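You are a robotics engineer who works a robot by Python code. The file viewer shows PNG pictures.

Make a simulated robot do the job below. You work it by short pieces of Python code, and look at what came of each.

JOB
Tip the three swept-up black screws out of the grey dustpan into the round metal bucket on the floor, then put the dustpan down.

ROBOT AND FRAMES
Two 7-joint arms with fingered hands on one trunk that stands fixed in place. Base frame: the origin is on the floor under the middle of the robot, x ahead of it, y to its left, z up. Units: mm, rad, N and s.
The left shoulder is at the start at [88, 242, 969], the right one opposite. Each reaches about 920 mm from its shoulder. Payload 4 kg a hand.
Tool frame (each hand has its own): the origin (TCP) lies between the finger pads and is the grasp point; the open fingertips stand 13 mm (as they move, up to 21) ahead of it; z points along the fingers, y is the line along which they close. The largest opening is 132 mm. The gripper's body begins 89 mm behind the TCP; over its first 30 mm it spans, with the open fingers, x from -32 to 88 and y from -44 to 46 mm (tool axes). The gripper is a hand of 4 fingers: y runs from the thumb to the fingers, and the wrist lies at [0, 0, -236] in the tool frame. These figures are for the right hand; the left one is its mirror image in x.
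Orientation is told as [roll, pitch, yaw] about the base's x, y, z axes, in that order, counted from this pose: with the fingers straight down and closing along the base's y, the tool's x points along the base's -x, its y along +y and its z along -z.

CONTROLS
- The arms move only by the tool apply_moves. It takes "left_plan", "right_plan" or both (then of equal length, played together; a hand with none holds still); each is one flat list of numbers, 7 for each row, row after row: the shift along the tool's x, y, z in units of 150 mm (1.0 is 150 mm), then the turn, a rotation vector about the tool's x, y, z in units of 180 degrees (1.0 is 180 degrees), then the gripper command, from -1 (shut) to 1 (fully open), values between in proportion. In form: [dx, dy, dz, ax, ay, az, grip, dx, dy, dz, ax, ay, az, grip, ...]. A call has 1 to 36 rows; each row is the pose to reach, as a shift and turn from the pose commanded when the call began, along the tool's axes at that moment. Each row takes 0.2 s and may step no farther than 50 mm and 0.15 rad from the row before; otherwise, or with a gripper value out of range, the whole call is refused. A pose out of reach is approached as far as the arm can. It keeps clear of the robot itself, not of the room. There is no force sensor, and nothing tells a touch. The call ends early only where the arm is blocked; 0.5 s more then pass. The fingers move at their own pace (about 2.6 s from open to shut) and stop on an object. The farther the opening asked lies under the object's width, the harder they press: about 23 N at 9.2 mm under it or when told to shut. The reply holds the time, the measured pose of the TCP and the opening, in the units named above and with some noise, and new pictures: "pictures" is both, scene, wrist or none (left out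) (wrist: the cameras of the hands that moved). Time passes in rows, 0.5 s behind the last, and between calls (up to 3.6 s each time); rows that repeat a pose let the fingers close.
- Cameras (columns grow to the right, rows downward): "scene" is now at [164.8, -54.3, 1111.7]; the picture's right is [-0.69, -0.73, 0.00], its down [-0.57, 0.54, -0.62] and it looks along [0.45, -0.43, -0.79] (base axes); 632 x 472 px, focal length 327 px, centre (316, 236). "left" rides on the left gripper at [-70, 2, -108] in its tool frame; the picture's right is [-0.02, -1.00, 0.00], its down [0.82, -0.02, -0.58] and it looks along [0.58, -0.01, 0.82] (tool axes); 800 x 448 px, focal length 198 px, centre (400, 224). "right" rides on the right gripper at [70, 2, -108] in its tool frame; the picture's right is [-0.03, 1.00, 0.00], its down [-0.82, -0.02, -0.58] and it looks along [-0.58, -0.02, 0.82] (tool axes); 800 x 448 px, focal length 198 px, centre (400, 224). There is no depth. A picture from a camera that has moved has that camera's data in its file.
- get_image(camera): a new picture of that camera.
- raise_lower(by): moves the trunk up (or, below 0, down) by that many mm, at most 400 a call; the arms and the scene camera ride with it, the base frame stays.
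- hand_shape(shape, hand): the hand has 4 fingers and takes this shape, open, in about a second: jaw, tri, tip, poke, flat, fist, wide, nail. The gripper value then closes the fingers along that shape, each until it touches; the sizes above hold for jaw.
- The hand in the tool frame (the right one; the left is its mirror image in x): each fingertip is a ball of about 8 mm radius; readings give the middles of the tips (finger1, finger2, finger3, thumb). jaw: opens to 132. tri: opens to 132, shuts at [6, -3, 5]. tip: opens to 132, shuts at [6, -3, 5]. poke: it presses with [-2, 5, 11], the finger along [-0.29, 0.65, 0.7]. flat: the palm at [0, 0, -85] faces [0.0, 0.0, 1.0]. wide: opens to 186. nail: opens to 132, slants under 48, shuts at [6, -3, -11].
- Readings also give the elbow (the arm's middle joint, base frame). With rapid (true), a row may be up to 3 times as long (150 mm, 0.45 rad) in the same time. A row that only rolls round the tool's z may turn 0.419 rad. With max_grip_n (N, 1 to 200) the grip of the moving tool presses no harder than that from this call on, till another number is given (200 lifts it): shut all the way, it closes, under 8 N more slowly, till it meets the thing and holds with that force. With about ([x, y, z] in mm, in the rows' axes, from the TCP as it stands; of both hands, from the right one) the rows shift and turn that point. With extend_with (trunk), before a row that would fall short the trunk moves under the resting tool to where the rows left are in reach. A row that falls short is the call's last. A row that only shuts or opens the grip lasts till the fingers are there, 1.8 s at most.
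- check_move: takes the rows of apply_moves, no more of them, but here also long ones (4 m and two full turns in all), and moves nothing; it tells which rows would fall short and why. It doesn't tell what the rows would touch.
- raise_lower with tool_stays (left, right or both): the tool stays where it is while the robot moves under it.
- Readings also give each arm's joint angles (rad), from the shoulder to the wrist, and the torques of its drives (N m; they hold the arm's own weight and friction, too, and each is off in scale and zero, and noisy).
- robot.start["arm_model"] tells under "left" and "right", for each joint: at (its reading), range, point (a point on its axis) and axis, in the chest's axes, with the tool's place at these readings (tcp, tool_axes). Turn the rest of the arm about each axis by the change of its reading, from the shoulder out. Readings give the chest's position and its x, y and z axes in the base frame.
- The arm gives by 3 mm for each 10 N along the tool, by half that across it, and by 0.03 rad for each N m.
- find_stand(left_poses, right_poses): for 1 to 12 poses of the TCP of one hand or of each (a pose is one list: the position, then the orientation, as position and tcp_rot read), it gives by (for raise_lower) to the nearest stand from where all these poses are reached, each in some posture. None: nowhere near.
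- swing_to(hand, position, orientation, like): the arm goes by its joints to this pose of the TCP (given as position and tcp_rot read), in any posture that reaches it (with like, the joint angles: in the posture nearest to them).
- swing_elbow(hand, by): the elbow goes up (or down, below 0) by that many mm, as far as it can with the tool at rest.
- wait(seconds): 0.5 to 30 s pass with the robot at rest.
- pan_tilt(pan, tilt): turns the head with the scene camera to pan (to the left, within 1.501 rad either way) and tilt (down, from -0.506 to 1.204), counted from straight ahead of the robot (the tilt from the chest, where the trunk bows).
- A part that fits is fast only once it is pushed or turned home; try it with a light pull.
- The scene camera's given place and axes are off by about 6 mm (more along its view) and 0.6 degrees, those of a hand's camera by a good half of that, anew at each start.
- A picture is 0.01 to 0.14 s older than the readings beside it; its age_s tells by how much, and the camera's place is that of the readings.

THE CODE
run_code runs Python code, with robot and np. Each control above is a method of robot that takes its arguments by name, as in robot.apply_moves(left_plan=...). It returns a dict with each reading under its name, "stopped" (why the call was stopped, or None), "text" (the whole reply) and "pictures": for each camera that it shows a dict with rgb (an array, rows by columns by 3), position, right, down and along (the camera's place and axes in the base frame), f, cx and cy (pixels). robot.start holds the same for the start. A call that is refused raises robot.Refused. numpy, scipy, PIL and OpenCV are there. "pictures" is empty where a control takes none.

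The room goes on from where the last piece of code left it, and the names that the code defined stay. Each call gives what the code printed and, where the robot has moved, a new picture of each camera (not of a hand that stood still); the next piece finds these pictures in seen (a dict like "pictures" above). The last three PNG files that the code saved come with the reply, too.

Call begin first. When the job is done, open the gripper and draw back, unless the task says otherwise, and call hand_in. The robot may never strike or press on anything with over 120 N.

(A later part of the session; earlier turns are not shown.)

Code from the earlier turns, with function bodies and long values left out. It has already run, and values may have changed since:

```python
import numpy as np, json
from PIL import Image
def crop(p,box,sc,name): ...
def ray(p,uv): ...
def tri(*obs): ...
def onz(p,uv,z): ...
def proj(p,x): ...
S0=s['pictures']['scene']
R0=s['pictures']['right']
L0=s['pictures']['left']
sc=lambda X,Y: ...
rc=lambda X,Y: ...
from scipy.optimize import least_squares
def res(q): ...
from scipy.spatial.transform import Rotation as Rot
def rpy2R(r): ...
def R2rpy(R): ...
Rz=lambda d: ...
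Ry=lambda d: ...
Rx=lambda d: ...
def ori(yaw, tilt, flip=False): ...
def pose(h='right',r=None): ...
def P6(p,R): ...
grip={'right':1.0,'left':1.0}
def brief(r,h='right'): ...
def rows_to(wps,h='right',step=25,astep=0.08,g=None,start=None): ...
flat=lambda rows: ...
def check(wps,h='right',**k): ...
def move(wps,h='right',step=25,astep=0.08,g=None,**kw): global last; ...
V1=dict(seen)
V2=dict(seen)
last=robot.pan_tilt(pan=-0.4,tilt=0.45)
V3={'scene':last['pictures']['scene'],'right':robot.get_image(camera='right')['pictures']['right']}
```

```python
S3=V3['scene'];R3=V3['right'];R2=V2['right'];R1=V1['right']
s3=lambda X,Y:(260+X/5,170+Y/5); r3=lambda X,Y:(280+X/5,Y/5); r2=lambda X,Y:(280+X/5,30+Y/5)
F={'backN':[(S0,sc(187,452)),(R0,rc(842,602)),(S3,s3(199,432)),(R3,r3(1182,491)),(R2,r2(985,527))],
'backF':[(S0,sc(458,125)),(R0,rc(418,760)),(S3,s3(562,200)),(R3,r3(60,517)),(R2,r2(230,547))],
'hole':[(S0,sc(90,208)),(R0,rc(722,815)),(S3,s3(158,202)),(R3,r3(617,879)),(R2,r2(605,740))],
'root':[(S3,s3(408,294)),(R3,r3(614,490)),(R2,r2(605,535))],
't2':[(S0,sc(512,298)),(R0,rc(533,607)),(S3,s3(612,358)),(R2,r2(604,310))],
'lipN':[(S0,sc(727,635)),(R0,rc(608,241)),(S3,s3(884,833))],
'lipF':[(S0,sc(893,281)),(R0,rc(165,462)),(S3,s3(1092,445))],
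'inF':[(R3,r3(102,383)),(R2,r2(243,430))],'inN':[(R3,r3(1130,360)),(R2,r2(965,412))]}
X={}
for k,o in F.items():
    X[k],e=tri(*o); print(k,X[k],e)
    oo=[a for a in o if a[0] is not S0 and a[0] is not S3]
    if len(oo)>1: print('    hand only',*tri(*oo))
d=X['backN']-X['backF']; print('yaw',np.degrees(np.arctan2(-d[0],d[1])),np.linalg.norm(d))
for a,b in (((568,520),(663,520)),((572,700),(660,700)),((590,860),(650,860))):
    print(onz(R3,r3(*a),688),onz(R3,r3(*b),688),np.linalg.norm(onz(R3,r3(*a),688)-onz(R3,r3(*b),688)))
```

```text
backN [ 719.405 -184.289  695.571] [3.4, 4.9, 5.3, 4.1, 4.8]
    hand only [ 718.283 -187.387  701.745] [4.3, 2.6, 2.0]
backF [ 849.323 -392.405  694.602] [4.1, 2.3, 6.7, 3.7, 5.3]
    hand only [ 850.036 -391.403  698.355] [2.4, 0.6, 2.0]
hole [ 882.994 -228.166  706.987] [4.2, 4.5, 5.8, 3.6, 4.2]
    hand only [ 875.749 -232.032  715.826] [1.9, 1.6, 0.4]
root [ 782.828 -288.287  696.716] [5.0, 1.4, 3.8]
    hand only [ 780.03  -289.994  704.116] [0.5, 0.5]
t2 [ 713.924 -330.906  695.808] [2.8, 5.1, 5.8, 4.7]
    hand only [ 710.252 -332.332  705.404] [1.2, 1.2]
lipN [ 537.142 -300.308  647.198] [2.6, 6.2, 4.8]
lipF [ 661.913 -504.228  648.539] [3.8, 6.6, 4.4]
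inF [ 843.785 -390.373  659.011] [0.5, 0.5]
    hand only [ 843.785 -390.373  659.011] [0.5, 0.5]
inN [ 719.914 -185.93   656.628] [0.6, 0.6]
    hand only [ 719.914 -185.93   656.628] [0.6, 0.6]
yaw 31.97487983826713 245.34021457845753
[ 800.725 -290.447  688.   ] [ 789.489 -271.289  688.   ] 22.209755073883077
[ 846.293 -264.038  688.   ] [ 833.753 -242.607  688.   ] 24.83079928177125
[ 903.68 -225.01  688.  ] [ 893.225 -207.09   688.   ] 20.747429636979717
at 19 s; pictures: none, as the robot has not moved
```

```python
U=np.array([np.cos(np.radians(32)),np.sin(np.radians(32)),0]); Wv=np.array([-U[1],U[0],0]); Z=np.array([0,0,1.])
root=np.array([783,-288.5,0])
for th in (10,15,20,25):
    g=root+U*42+Z*688
    print(th); check([(g+Z*80,ori(32,th)),(g,ori(32,th))],step=40)
check([((560,200,740),ori(-30,50)),((670,-10,660),ori(-58,85))],'left',step=30,astep=0.1)
```

```text
10
7 rows: every row is in reach
right fingertips at the last pose, as now bent (base frame): [[764.0, -213.0, 680.0], [794.0, -195.0, 686.0], [872.0, -321.0, 685.0], [842.0, -339.0, 679.0]]
15
6 rows: every row is in reach
right fingertips at the last pose, as now bent (base frame): [[765.0, -213.0, 678.0], [794.0, -195.0, 688.0], [872.0, -321.0, 687.0], [843.0, -339.0, 678.0]]
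20
5 rows: every row is in reach
right fingertips at the last pose, as now bent (base frame): [[766.0, -213.0, 677.0], [794.0, -195.0, 689.0], [872.0, -321.0, 688.0], [844.0, -338.0, 676.0]]
25
5 rows: every row is in reach
right fingertips at the last pose, as now bent (base frame): [[767.0, -212.0, 676.0], [794.0, -195.0, 691.0], [872.0, -321.0, 690.0], [844.0, -338.0, 675.0]]
20 rows: left hand would fall short: row 20 (row 20: joint 1, 5 at its end (1 is at the shoulder); short by 29.0 mm and 0.087 rad; another posture of the arm reaches the last pose; with extend_with the robot looks for a place from which the rows are in reach)
left fingertips at the last pose, as now bent (base frame): [[735.0, 23.0, 678.0], [733.0, 25.0, 642.0], [607.0, -53.0, 642.0], [609.0, -55.0, 678.0]]
at 19 s; pictures: scene
```

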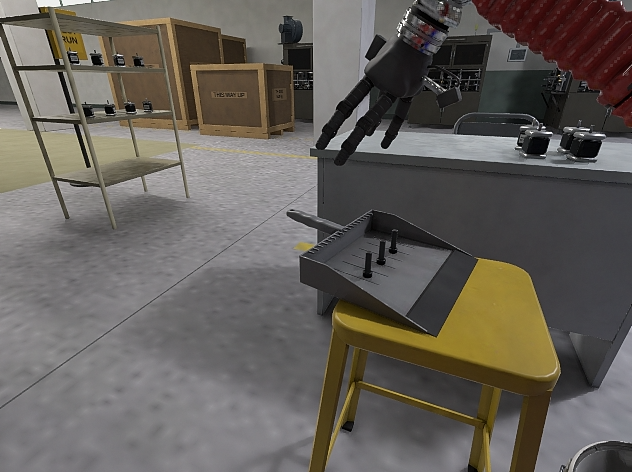

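```python
for wp in ([((600,200,740),ori(-25,45)),((700,10,680),ori(-50,75))],[((600,200,740),ori(-25,45)),((700,0,700),ori(-55,65))],[((620,220,740),ori(-25,45)),((720,10,660),ori(-50,80))]):
    check(wp,'left',step=30,astep=0.1)
```

```text
17 rows: every row is in reach
left fingertips at the last pose, as now bent (base frame): [[761.0, 49.0, 696.0], [755.0, 56.0, 662.0], [642.0, -38.0, 662.0], [648.0, -46.0, 697.0]]
17 rows: every row is in reach
left fingertips at the last pose, as now bent (base frame): [[766.0, 31.0, 714.0], [757.0, 44.0, 682.0], [636.0, -41.0, 682.0], [645.0, -53.0, 715.0]]
18 rows: every row is in reach
left fingertips at the last pose, as now bent (base frame): [[780.0, 50.0, 677.0], [776.0, 55.0, 642.0], [663.0, -40.0, 642.0], [667.0, -44.0, 677.0]]
at 19 s; pictures: scene
```

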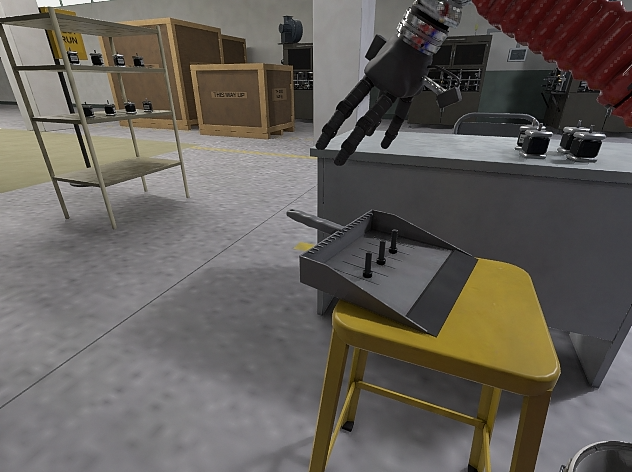

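```python
move([((620,220,740),ori(-25,45)),((730,0,650),ori(-52,80))],'left',step=30,astep=0.1)
G=root+U*45+Z*690
move([(G+Z*70-U*10,ori(32,12))],step=20,g=0.0)
last=robot.wait(seconds=1.0); brief(last); print(last['right_fingertips'])
def snap(*cams):
    return {c:robot.get_image(camera=c)['pictures'][c] for c in (cams or ('scene','right','left'))}
V4=snap()
crop(V4['scene'],(250,110,450,290),5,'a.png')
crop(V4['left'],(280,0,520,180),5,'b.png')
crop(V4['right'],(280,70,520,290),4,'c.png')
```

```text
t 24.0 stopped None | pos [730.1, 1.0, 649.7] rot [-0.013, -1.392, -0.895] open 131.9 
  q [-1.145, 2.356, 1.564, 1.943, -2.878, 0.276, -0.379] tau [18.68, -0.59, 8.54, 2.64, -0.26, -0.41, -0.23] elbow [431.4, 469.2, 723.7] chest [144.5, 1.3, 775.6]
t 25.8 stopped None | pos [813.4, -272.5, 759.2] rot [0.001, -0.216, 0.56] open 68.9 
  q [2.487, 0.468, -1.518, 0.794, 1.691, -1.71, -1.77] tau [21.92, -0.91, 6.62, 0.04, -0.11, 0.37, 0.06] elbow [469.9, -377.1, 876.4] chest [144.7, 0.4, 777.0]
t 26.8 stopped None | pos [811.7, -271.8, 757.6] rot [0.002, -0.217, 0.556] open 66.0 
  q [2.485, 0.469, -1.517, 0.799, 1.691, -1.709, -1.766] tau [22.28, -1.31, 6.55, -0.15, -0.03, 0.28, 0.03] elbow [471.7, -372.4, 876.5] chest [144.6, 0.4, 777.0]
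[[18.3, 40.5, 5.5], [-18.2, 41.1, 5.4], [-17.6, -40.9, 5.7], [17.9, -40.9, 5.5]]
at 27 s; pictures: scene, right, left, a.png, b.png, c.png
```

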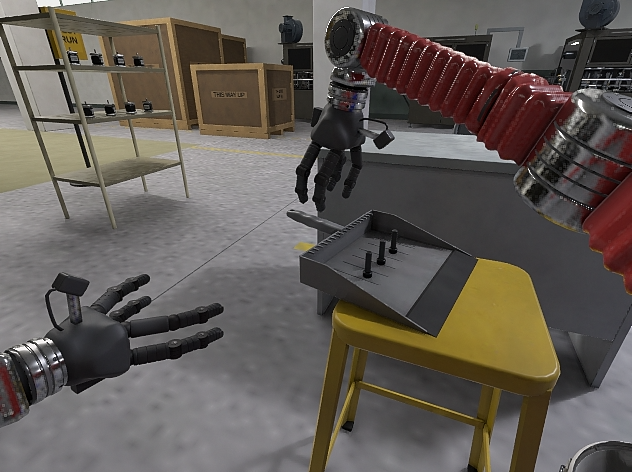

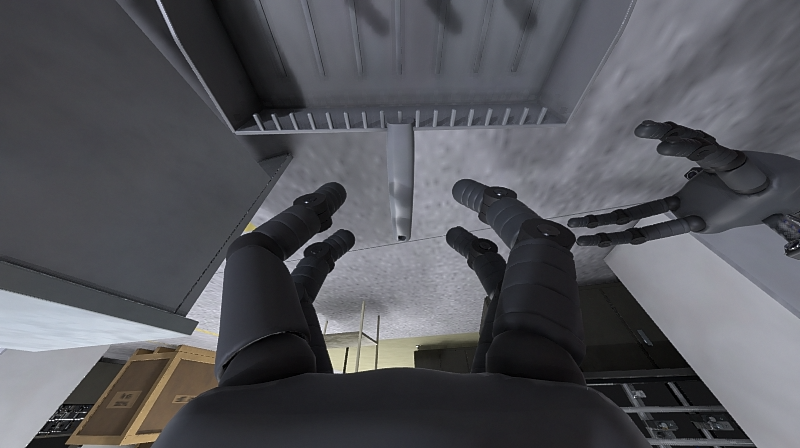

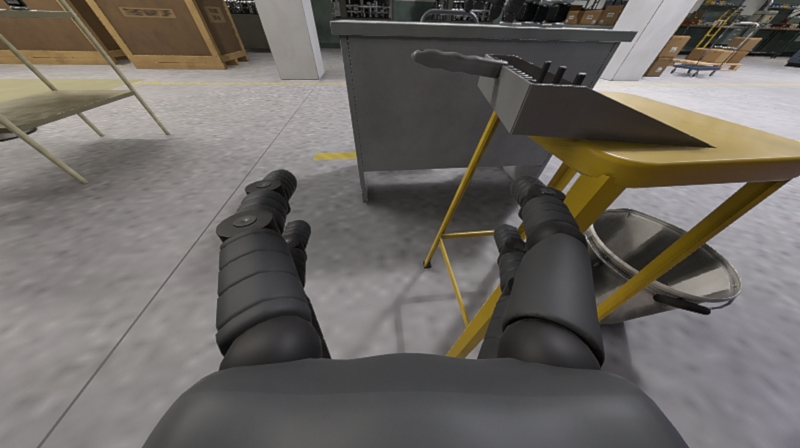

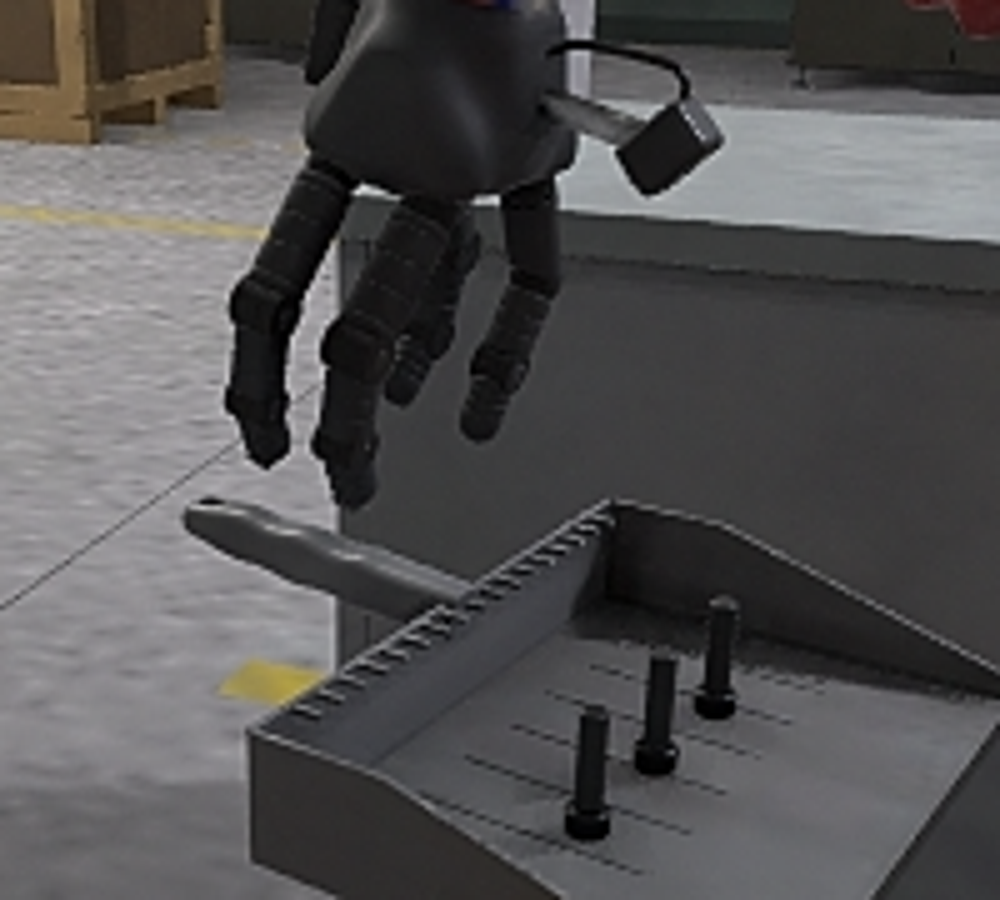

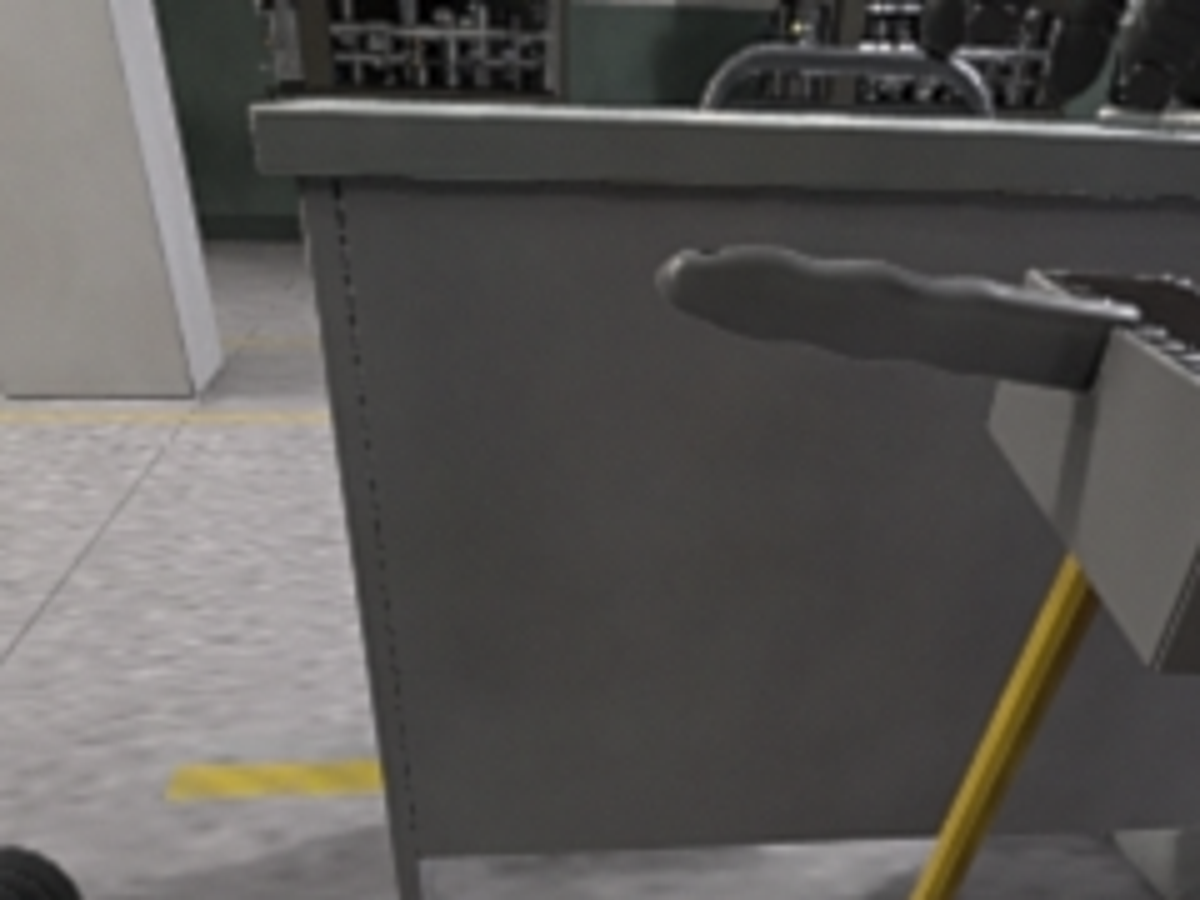

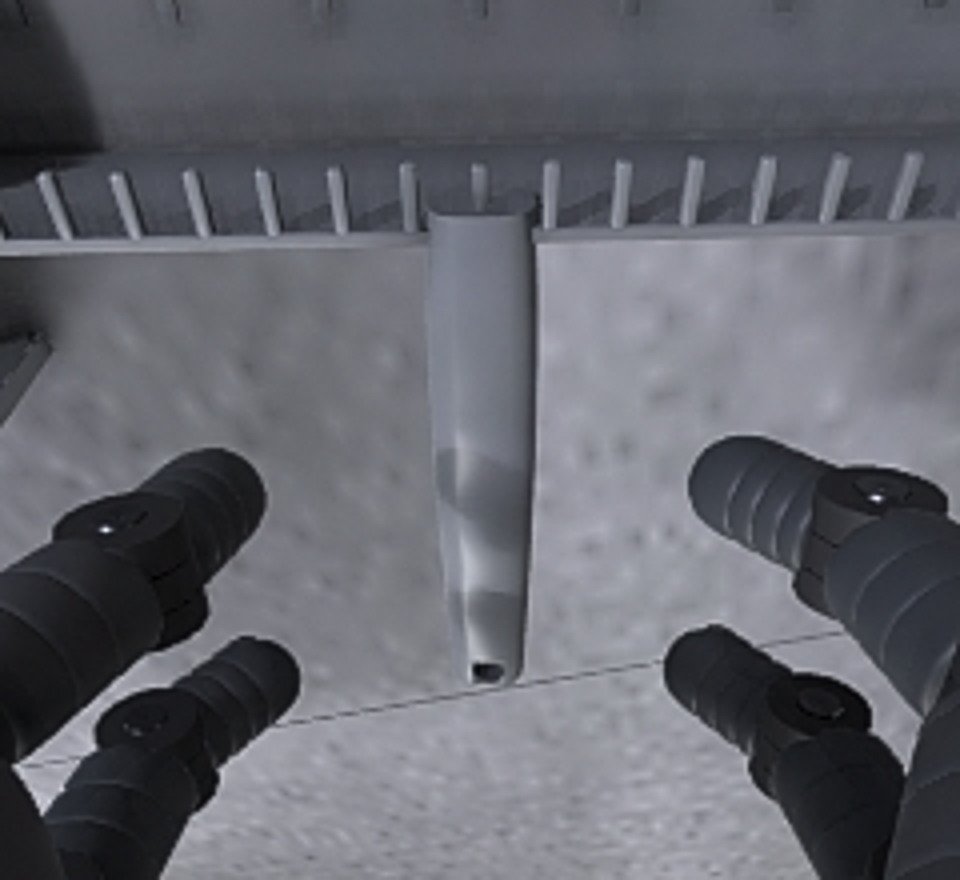

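```python
S4,R4,L4=V4['scene'],V4['right'],V4['left']
s4=lambda X,Y:(250+X/5,110+Y/5); r4=lambda X,Y:(280+X/4,70+Y/4); l4=lambda X,Y:(280+X/5,Y/5)
p4,Rr4=pose('right'); ft=[p4+Rr4@np.array(t) for t in last['right_fingertips']]
for p,c in ((S0,'s'),(S3,'s'),(S4,'s'),(R0,'r'),(R1,'r'),(R2,'r'),(R3,'r'),(R4,'r'),(L0,'l'),(L4,'l')): p['cam']=c
F['backN']+= [(R4,(565.5,122)),(L4,(529.5,83.5))]
F['backF']+= [(R4,(235,133)),(L4,l4(1030,270))]
F['hole']+= [(R4,r4(487,672)),(L4,l4(705,252))]
F['root']+= [(R4,r4(482,214)),(L4,l4(1132,310))]
F['lipN']+= [(L4,(715,147))]
known=[(R4,r4(737,483),ft[0]),(R4,r4(703,665),ft[1]),(R4,r4(262,677),ft[2]),(R4,r4(218,495),ft[3]),
       (S4,s4(353,485),ft[0]),(S4,s4(267,445),ft[1]),(S4,s4(402,388),ft[2]),(S4,s4(480,422),ft[3])]
def corr(p,c):
    A=np.c_[p['right'],p['down'],p['along']]; q=dict(p); q['position']=np.array(p['position'])+A@c[:3]
    B=A@Rot.from_rotvec(c[3:]).as_matrix(); q['right'],q['down'],q['along']=B.T; return q
keys=list(F); ci={'s':0,'r':1,'l':2}
sig=np.array([[5,5,7,.01,.01,.01],[3,3,4,.006,.006,.006],[3,3,4,.006,.006,.006]])
def resid(v):
    C=v[:18].reshape(3,6)*sig; Pn=v[18:].reshape(-1,3); r=list(v[:18])
    for k,x in zip(keys,Pn):
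        for p,uv in F[k]: r+=list((proj(corr(p,C[ci[p['cam']]]),x)-uv)/0.7)
    for p,uv,x in known: r+=list((proj(corr(p,C[ci[p['cam']]]),x)-uv)/1.0)
    return np.array(r)
f=least_squares(resid,np.r_[np.zeros(18),np.concatenate([X[k] for k in keys])],loss='soft_l1')
CAL=f.x[:18].reshape(3,6)*sig; print(CAL, np.sqrt(np.mean(f.fun**2)), np.abs(f.fun).max())
for k,x in zip(keys,f.x[18:].reshape(-1,3)): X[k]=x; print(k,x)
def cc(p,c): return corr(p,CAL[{'scene':0,'right':1,'left':2}[c]])
d=X['backN']-X['backF']; print('yaw',np.degrees(np.arctan2(-d[0],d[1])), np.degrees(np.arctan2(*(X['hole']-X['root'])[1::-1])))
root=(X['backN']+X['backF'])/2; root[2]=0; print(root)
def onplane(p,uv,x0,n):
    o,d=ray(p,uv); return o+d*((x0-o)@n)/(d@n)
L4c=cc(L4,'left')
for uv in [(1100,303),(1085,390),(960,277),(950,372),(870,262),(860,358),(760,245),(760,338),(657,280)]:
    x=onplane(L4c,l4(*uv),root,Wv)-root; print(uv,round(x@U,1),round(x[2],1))
R4c=cc(R4,'right')
for uv in [(428,260),(535,260),(430,400),(535,400),(440,540),(531,540),(460,660),(523,660)]:
    x=onz(R4c,r4(*uv),694)-root; print(uv,round(x@U,1),round(x@Wv,1))
```

```text
[[ 0.586 -1.367  5.38   0.009 -0.001 -0.003]
 [-1.759 -3.624 -1.571  0.001  0.005  0.001]
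 [ 0.675  2.082 -0.566 -0.002 -0.003 -0.006]] 0.7064693892041657 3.2452605038497295
backN [ 716.872 -186.855  698.104]
backF [ 843.878 -392.016  699.563]
hole [ 877.74  -229.683  709.78 ]
root [ 776.28 -291.59  701.97]
t2 [ 711.609 -331.403  698.862]
lipN [ 535.726 -300.2    652.687]
lipF [ 660.691 -502.424  654.153]
inF [ 841.13  -391.926  656.543]
inN [ 717.239 -187.534  653.302]
yaw 31.759949128740104 31.389628633695583
[ 780.375 -289.436    0.   ]
(1100, 303) 3.7 703.0
(1085, 390) 0.6 683.5
(960, 277) 43.0 707.0
(950, 372) 39.9 686.0
(870, 262) 68.0 709.2
(860, 358) 66.3 688.1
(760, 245) 98.7 711.6
(760, 338) 95.8 691.4
(657, 280) 126.6 703.1
(428, 260) 6.4 -10.1
(535, 260) 7.0 10.6
(430, 400) 37.2 -11.8
(535, 400) 37.9 11.4
(440, 540) 78.8 -12.1
(531, 540) 79.6 11.6
(460, 660) 128.3 -9.0
(523, 660) 129.1 10.3
at 27 s; pictures: none, as the robot has not moved
```

```python
YAW=31.7
U=np.array([np.cos(np.radians(YAW)),np.sin(np.radians(YAW)),0]); Wv=np.array([-U[1],U[0],0])
G=root+U*41+Z*700.8; RG=ori(YAW,12)
move([(G+Z*25,RG)],step=10,g=-0.25)
move([(G,RG)],step=6)
last=robot.wait(seconds=0.5); brief(last); print(G,last['right_fingertips'])
V5=snap()
crop(V5['scene'],(270,150,430,290),6,'a.png')
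crop(V5['left'],(390,0,550,120),7,'b.png')
crop(V5['right'],(300,120,500,320),5,'c.png')
```

```text
t 28.2 stopped None | pos [815.8, -267.8, 727.4] rot [-0.005, -0.207, 0.559] open 48.6 
  q [2.436, 0.487, -1.513, 0.855, 1.67, -1.67, -1.737] tau [22.08, -1.62, 7.01, 0.23, -0.06, 0.32, 0.02] elbow [472.5, -379.1, 859.9] chest [144.6, 0.4, 777.0]
t 29.7 stopped None | pos [814.7, -268.3, 700.3] rot [0.002, -0.212, 0.547] open 49.4 
  q [2.389, 0.527, -1.504, 0.927, 1.656, -1.628, -1.7] tau [22.75, -1.11, 7.67, 0.1, 0.02, 0.21, 0.04] elbow [471.2, -392.8, 845.2] chest [144.7, 0.3, 777.0]
t 30.2 stopped None | pos [814.5, -268.2, 700.7] rot [0.002, -0.212, 0.547] open 49.4 
  q [2.391, 0.527, -1.504, 0.925, 1.656, -1.63, -1.7] tau [22.61, -1.57, 7.41, -0.24, -0.05, 0.27, -0.01] elbow [471.2, -392.8, 845.2] chest [144.6, 0.4, 777.0]
[ 815.258 -267.891  700.8  ] [[17.9, 33.0, 5.2], [-17.7, 33.2, 5.2], [-18.2, -33.1, 4.9], [18.2, -33.6, 4.9]]
at 30 s; pictures: scene, right, a.png, b.png, c.png
```

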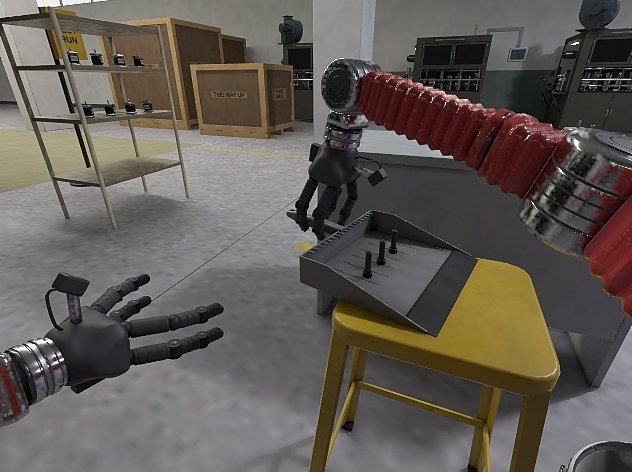

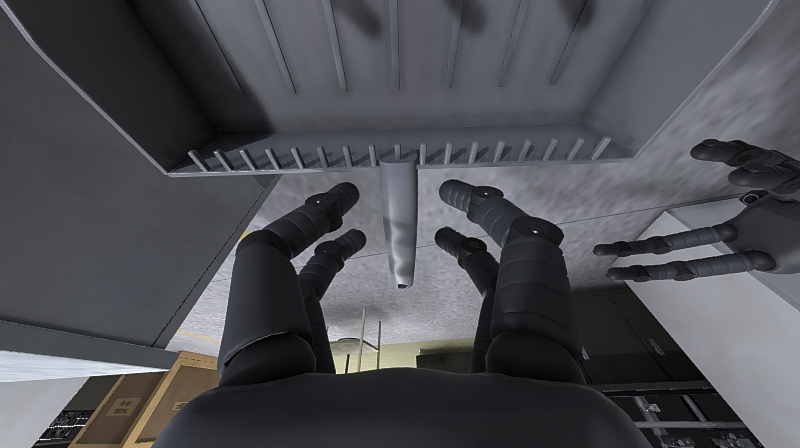

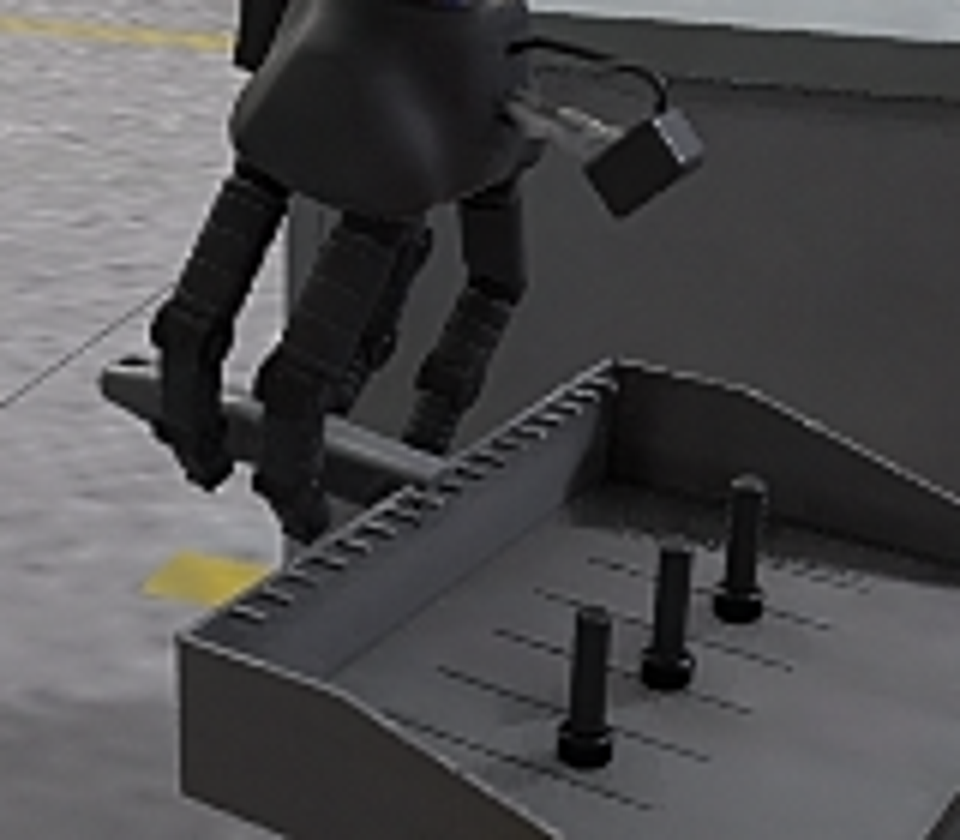

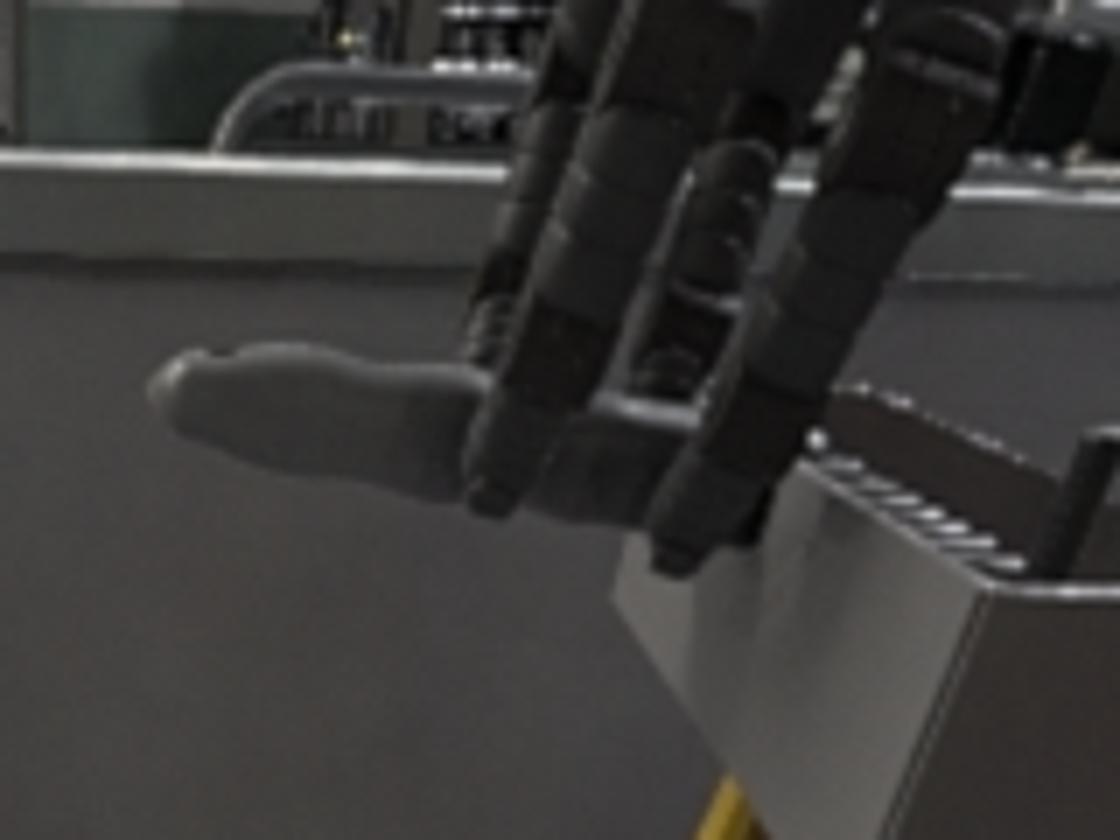

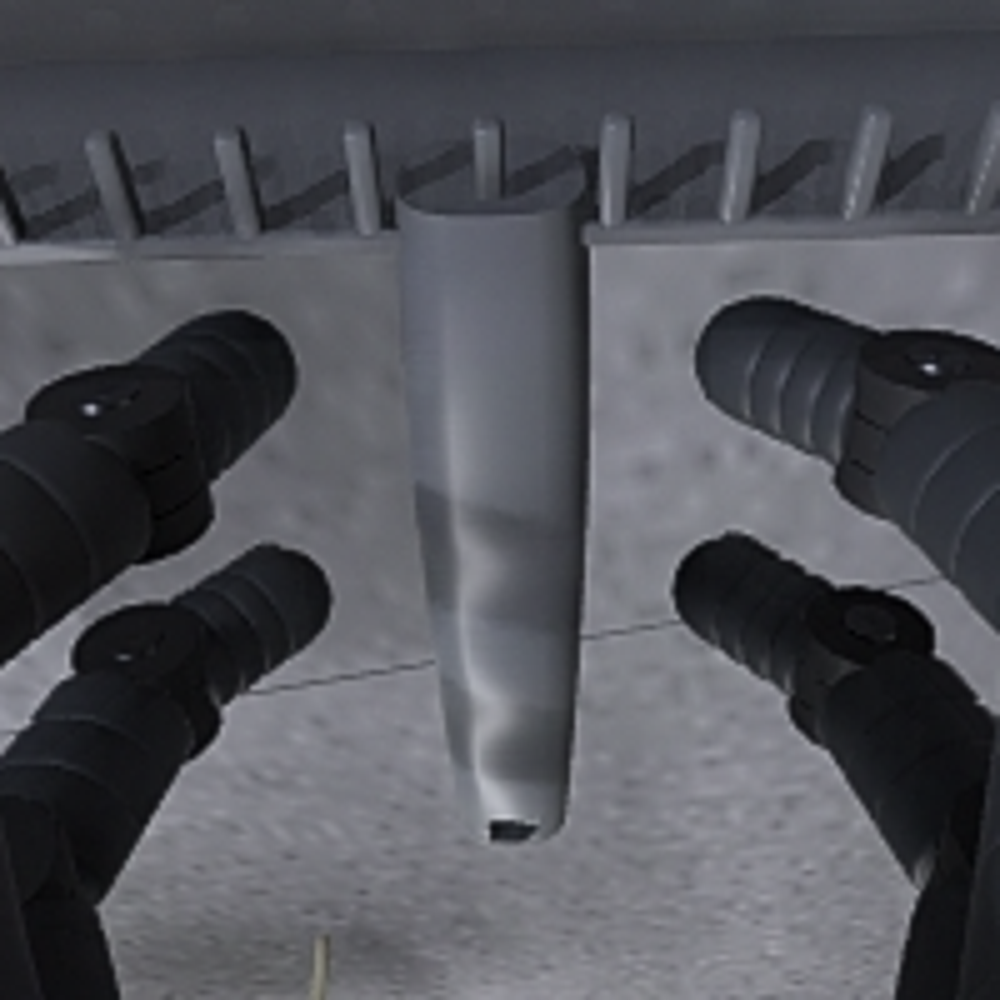

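```python
rows=[[0,0,-0.5/150,0,0,0,g] for g in (-0.4,-0.5,-0.56,-0.62,-0.66,-0.7,-0.75,-0.85,-1,-1,-1)]
last=robot.apply_moves(right_plan=flat(rows)); grip['right']=-1.0; brief(last); print(last['right_fingertips'])
print(last['text'])
V6=snap(); held0=pose()
crop(V6['scene'],(270,150,430,290),6,'a.png')
crop(V6['left'],(390,0,550,120),7,'b.png')
crop(V6['right'],(300,120,500,320),5,'c.png')
```

```text
t 33.5 stopped None | pos [816.0, -266.6, 700.0] rot [0.002, -0.212, 0.547] open 23.0 
  q [2.389, 0.524, -1.504, 0.922, 1.656, -1.628, -1.702] tau [23.82, -1.21, 8.07, -0.01, -0.05, 0.44, -0.02] elbow [471.2, -392.8, 845.2] chest [144.8, 0.3, 776.9]
[[18.3, 16.3, 4.1], [-18.8, 16.4, 4.3], [-18.4, -16.0, 3.3], [17.9, -15.7, 4.3]]
clock: 33.5
left_position: [729.9, 0.2, 651.9]
left_tcp_rot: [-0.012, -1.391, -0.894]
left_opening: 131.9
left_shape: jaw
left_fingertips: [[-17.4, 73.5, 5.4], [17.7, 74.5, 5.2], [18.0, -73.3, 4.7], [-18.2, -73.8, 4.8]]
left_joint angles: [-1.155, 2.358, 1.569, 1.943, -2.878, 0.278, -0.386]
left_joint torques: [17.85, -0.2, 8.82, 2.44, -0.35, -0.48, -0.22]
left_elbow: [425.5, 469.2, 724.2]
right_position: [816.0, -266.6, 700.0]
right_tcp_rot: [0.002, -0.212, 0.547]
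right_opening: 23.0
right_shape: jaw
right_fingertips: [[18.3, 16.3, 4.1], [-18.8, 16.4, 4.3], [-18.4, -16.0, 3.3], [17.9, -15.7, 4.3]]
right_joint angles: [2.389, 0.524, -1.504, 0.922, 1.656, -1.628, -1.702]
right_joint torques: [23.82, -1.21, 8.07, -0.01, -0.05, 0.44, -0.02]
right_elbow: [471.2, -392.8, 845.2]
right joints allow a turn about the tool's z of: [4.712, -1.222]
trunk travel left (down, up): [-4.0, 751.0]
chest position: [144.8, 0.3, 776.9]
chest axes: [[0.8338, 0.0001, -0.5521], [0.0, 1.0, 0.0001], [0.5521, 0.0, 0.8338]]
head pan, tilt: [-0.398, 0.45]
at 34 s; pictures: scene, right, a.png, b.png, c.png
```

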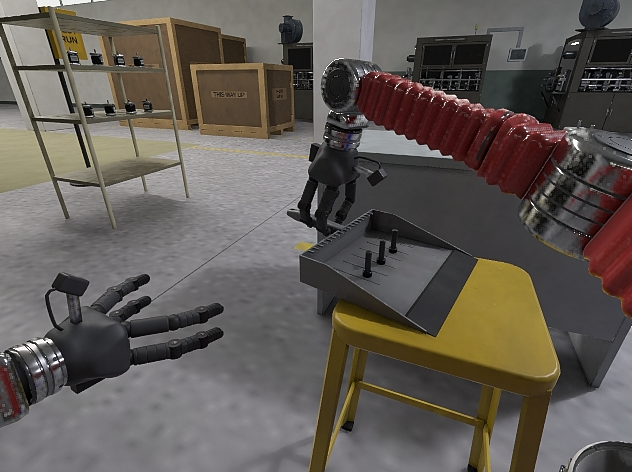

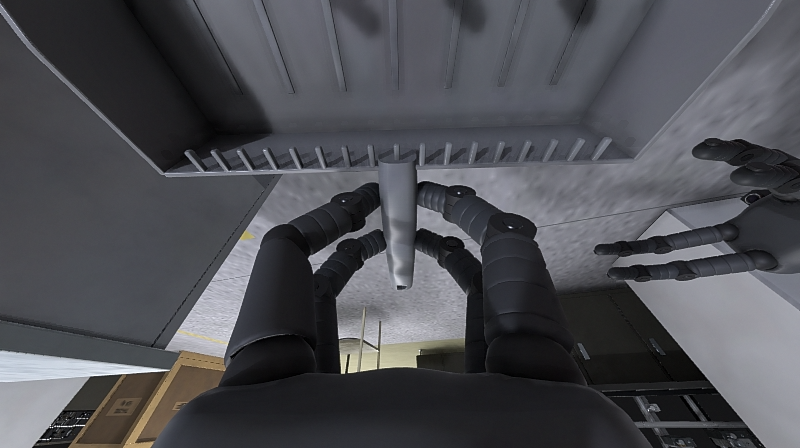

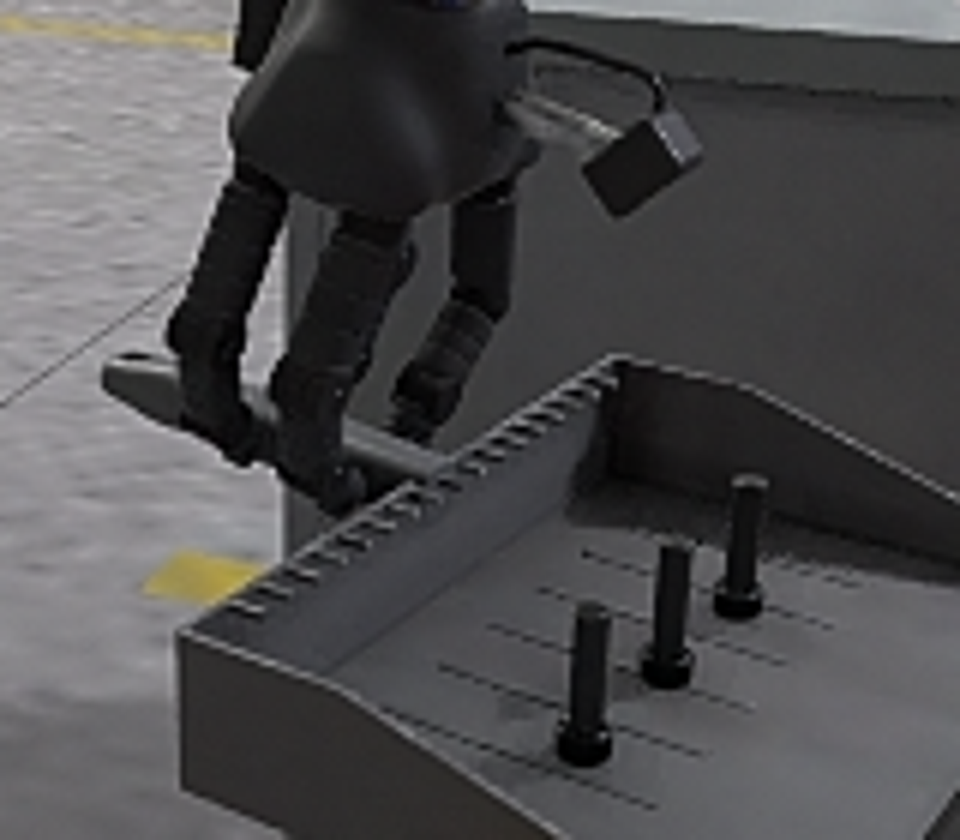

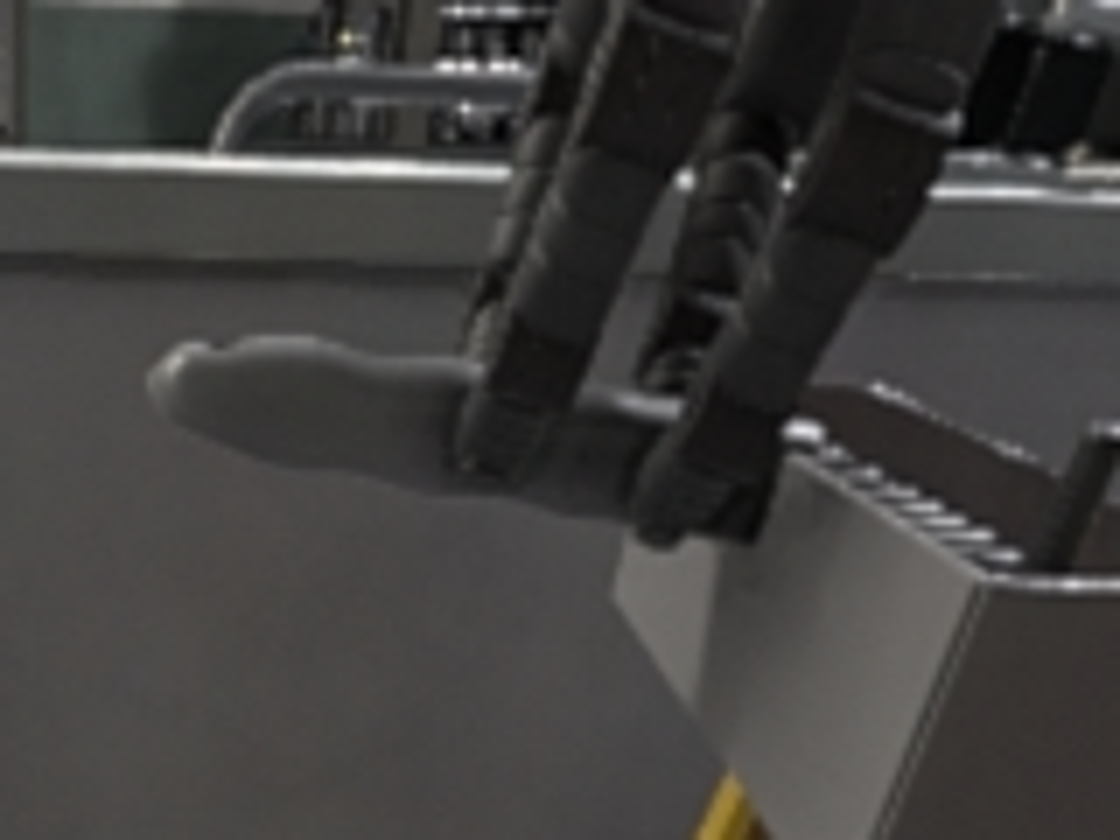

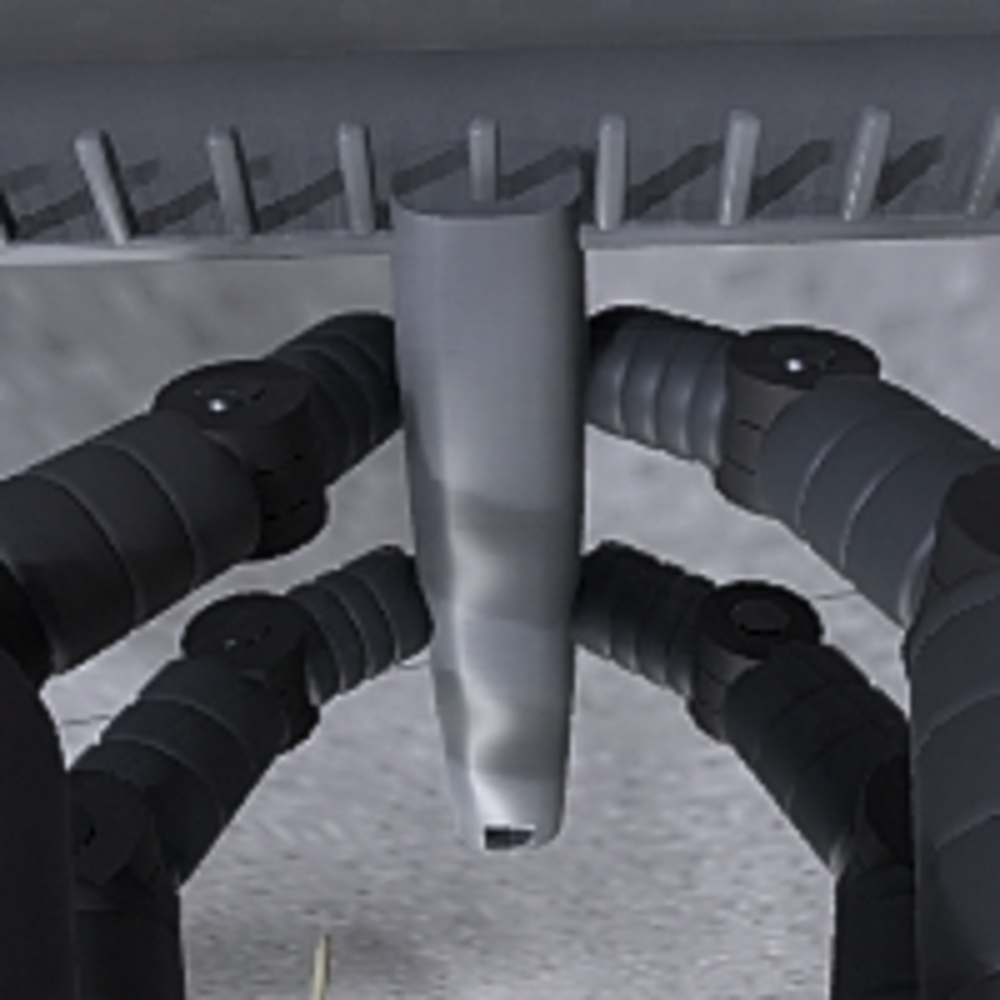

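```python
p,R=pose()
move([(p+Z*30,R)],step=3)
last=robot.wait(seconds=1.0); brief(last); print(last['right_fingertips'])
V7=snap()
crop(V7['scene'],(270,140,500,350),5,'a.png')
crop(V7['left'],(390,0,750,170),4,'b.png')
```

```text
t 35.9 stopped None | pos [816.6, -266.8, 731.0] rot [0.004, -0.209, 0.552] open 23.0 
  q [2.485, 0.483, -1.557, 0.841, 1.716, -1.669, -1.737] tau [23.91, -1.5, 7.33, -0.47, -0.12, 0.08, 0.04] elbow [474.1, -379.9, 864.8] chest [147.2, -0.2, 771.4]
t 36.9 stopped None | pos [817.1, -268.5, 725.7] rot [0.006, -0.204, 0.55] open 23.0 
  q [2.477, 0.48, -1.559, 0.834, 1.712, -1.67, -1.74] tau [24.44, -1.02, 7.47, -0.08, -0.03, 0.22, 0.02] elbow [475.2, -377.0, 860.4] chest [147.2, -0.2, 771.4]
[[17.4, 14.5, 4.0], [-17.5, 15.9, 2.6], [-17.7, -16.1, 3.2], [17.9, -15.7, 4.3]]
at 37 s; pictures: scene, right, left, a.png, b.png
```

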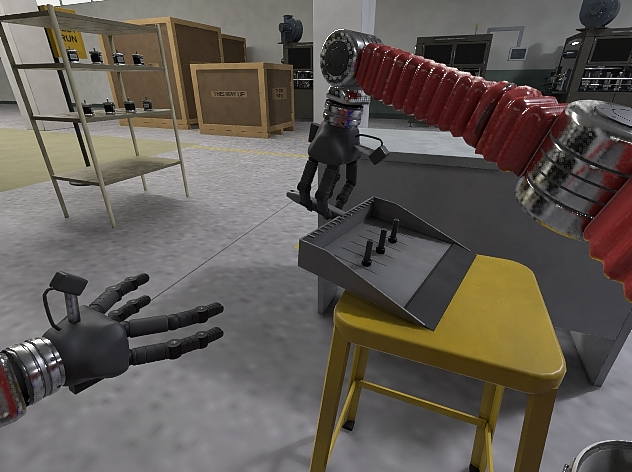

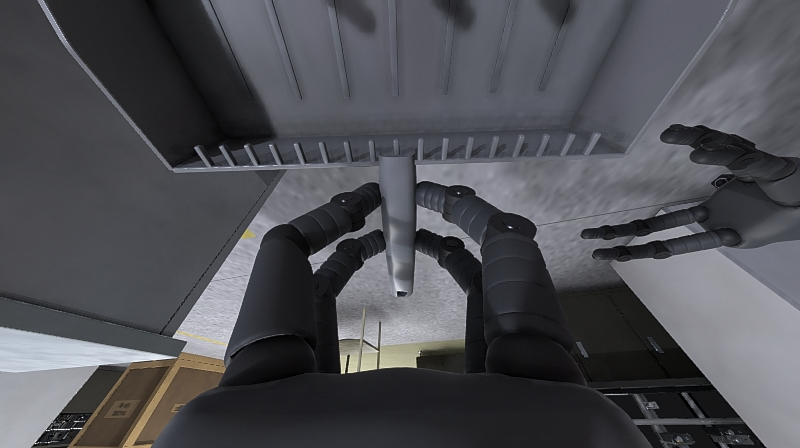

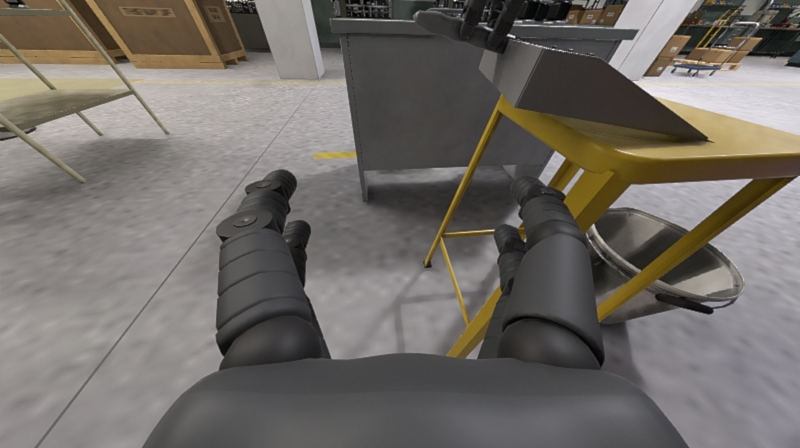

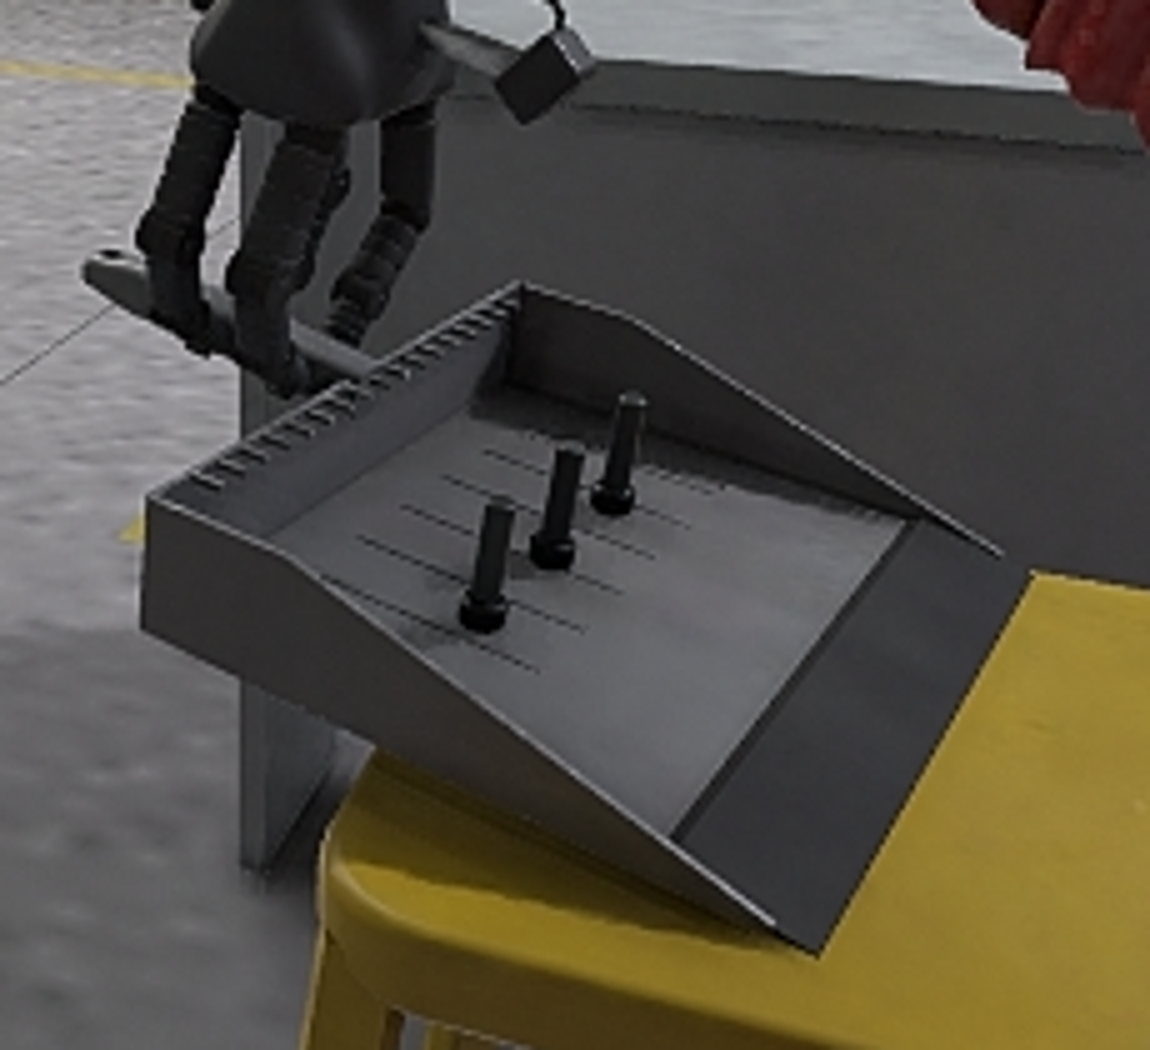

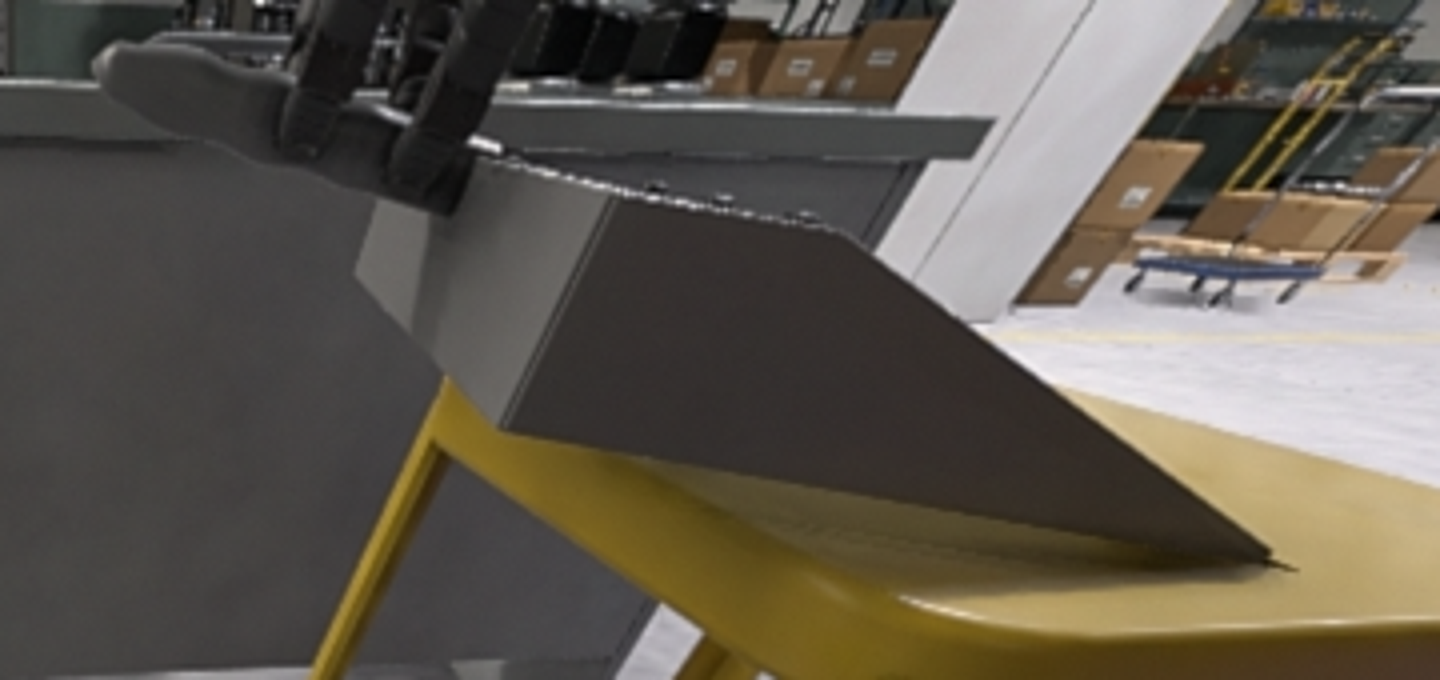

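```python
p,R=pose()
r=move([(p-Z*10,ori(YAW,5))],step=3,astep=0.025,pictures='both')
A1=r['pictures']
seq=[A1]
for i in range(2):
    last=robot.wait(seconds=1.5); brief(last); print(last['right_fingertips']); seq.append(snap())
def cropim(p,box,sc):
    im=Image.fromarray(p['rgb']).crop(box); return np.array(im.resize((int(im.width*sc),int(im.height*sc)),Image.BICUBIC))
Image.fromarray(np.vstack([cropim(q['left'],(390,0,750,170),3) for q in seq[1:]])).save('b.png')
Image.fromarray(np.vstack([cropim(q['right'],(140,130,660,310),1.8) for q in [V6,V7]+seq])).save('a.png')
```

```text
t 39.4 stopped None | pos [816.6, -268.3, 721.3] rot [-0.003, -0.089, 0.55] open 22.9 
  q [2.475, 0.36, -1.587, 0.634, 1.691, -1.77, -1.829] tau [25.29, -1.44, 6.07, -0.67, -0.15, -0.23, -0.02] elbow [488.2, -336.5, 863.8] chest [147.3, -0.2, 771.4]
t 40.9 stopped None | pos [818.5, -269.3, 720.2] rot [-0.003, -0.089, 0.55] open 22.9 
  q [2.475, 0.356, -1.587, 0.625, 1.689, -1.77, -1.834] tau [25.17, -1.06, 6.02, -0.32, -0.13, -0.18, 0.02] elbow [488.4, -338.2, 861.5] chest [147.3, -0.2, 771.4]
[[17.4, 14.5, 4.0], [-17.8, 14.3, 3.2], [-17.7, -16.1, 3.2], [17.9, -15.7, 4.3]]
t 42.4 stopped None | pos [818.5, -269.3, 720.2] rot [-0.003, -0.089, 0.55] open 22.9 
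  q [2.475, 0.356, -1.587, 0.625, 1.689, -1.77, -1.834] tau [25.29, -0.97, 6.14, -0.36, -0.17, -0.17, 0.04] elbow [488.4, -338.2, 861.5] chest [147.3, -0.2, 771.4]
[[17.4, 14.5, 4.0], [-17.8, 14.3, 3.2], [-17.7, -16.1, 3.2], [17.9, -15.7, 4.3]]
at 42 s; pictures: scene, right, b.png, a.png
```

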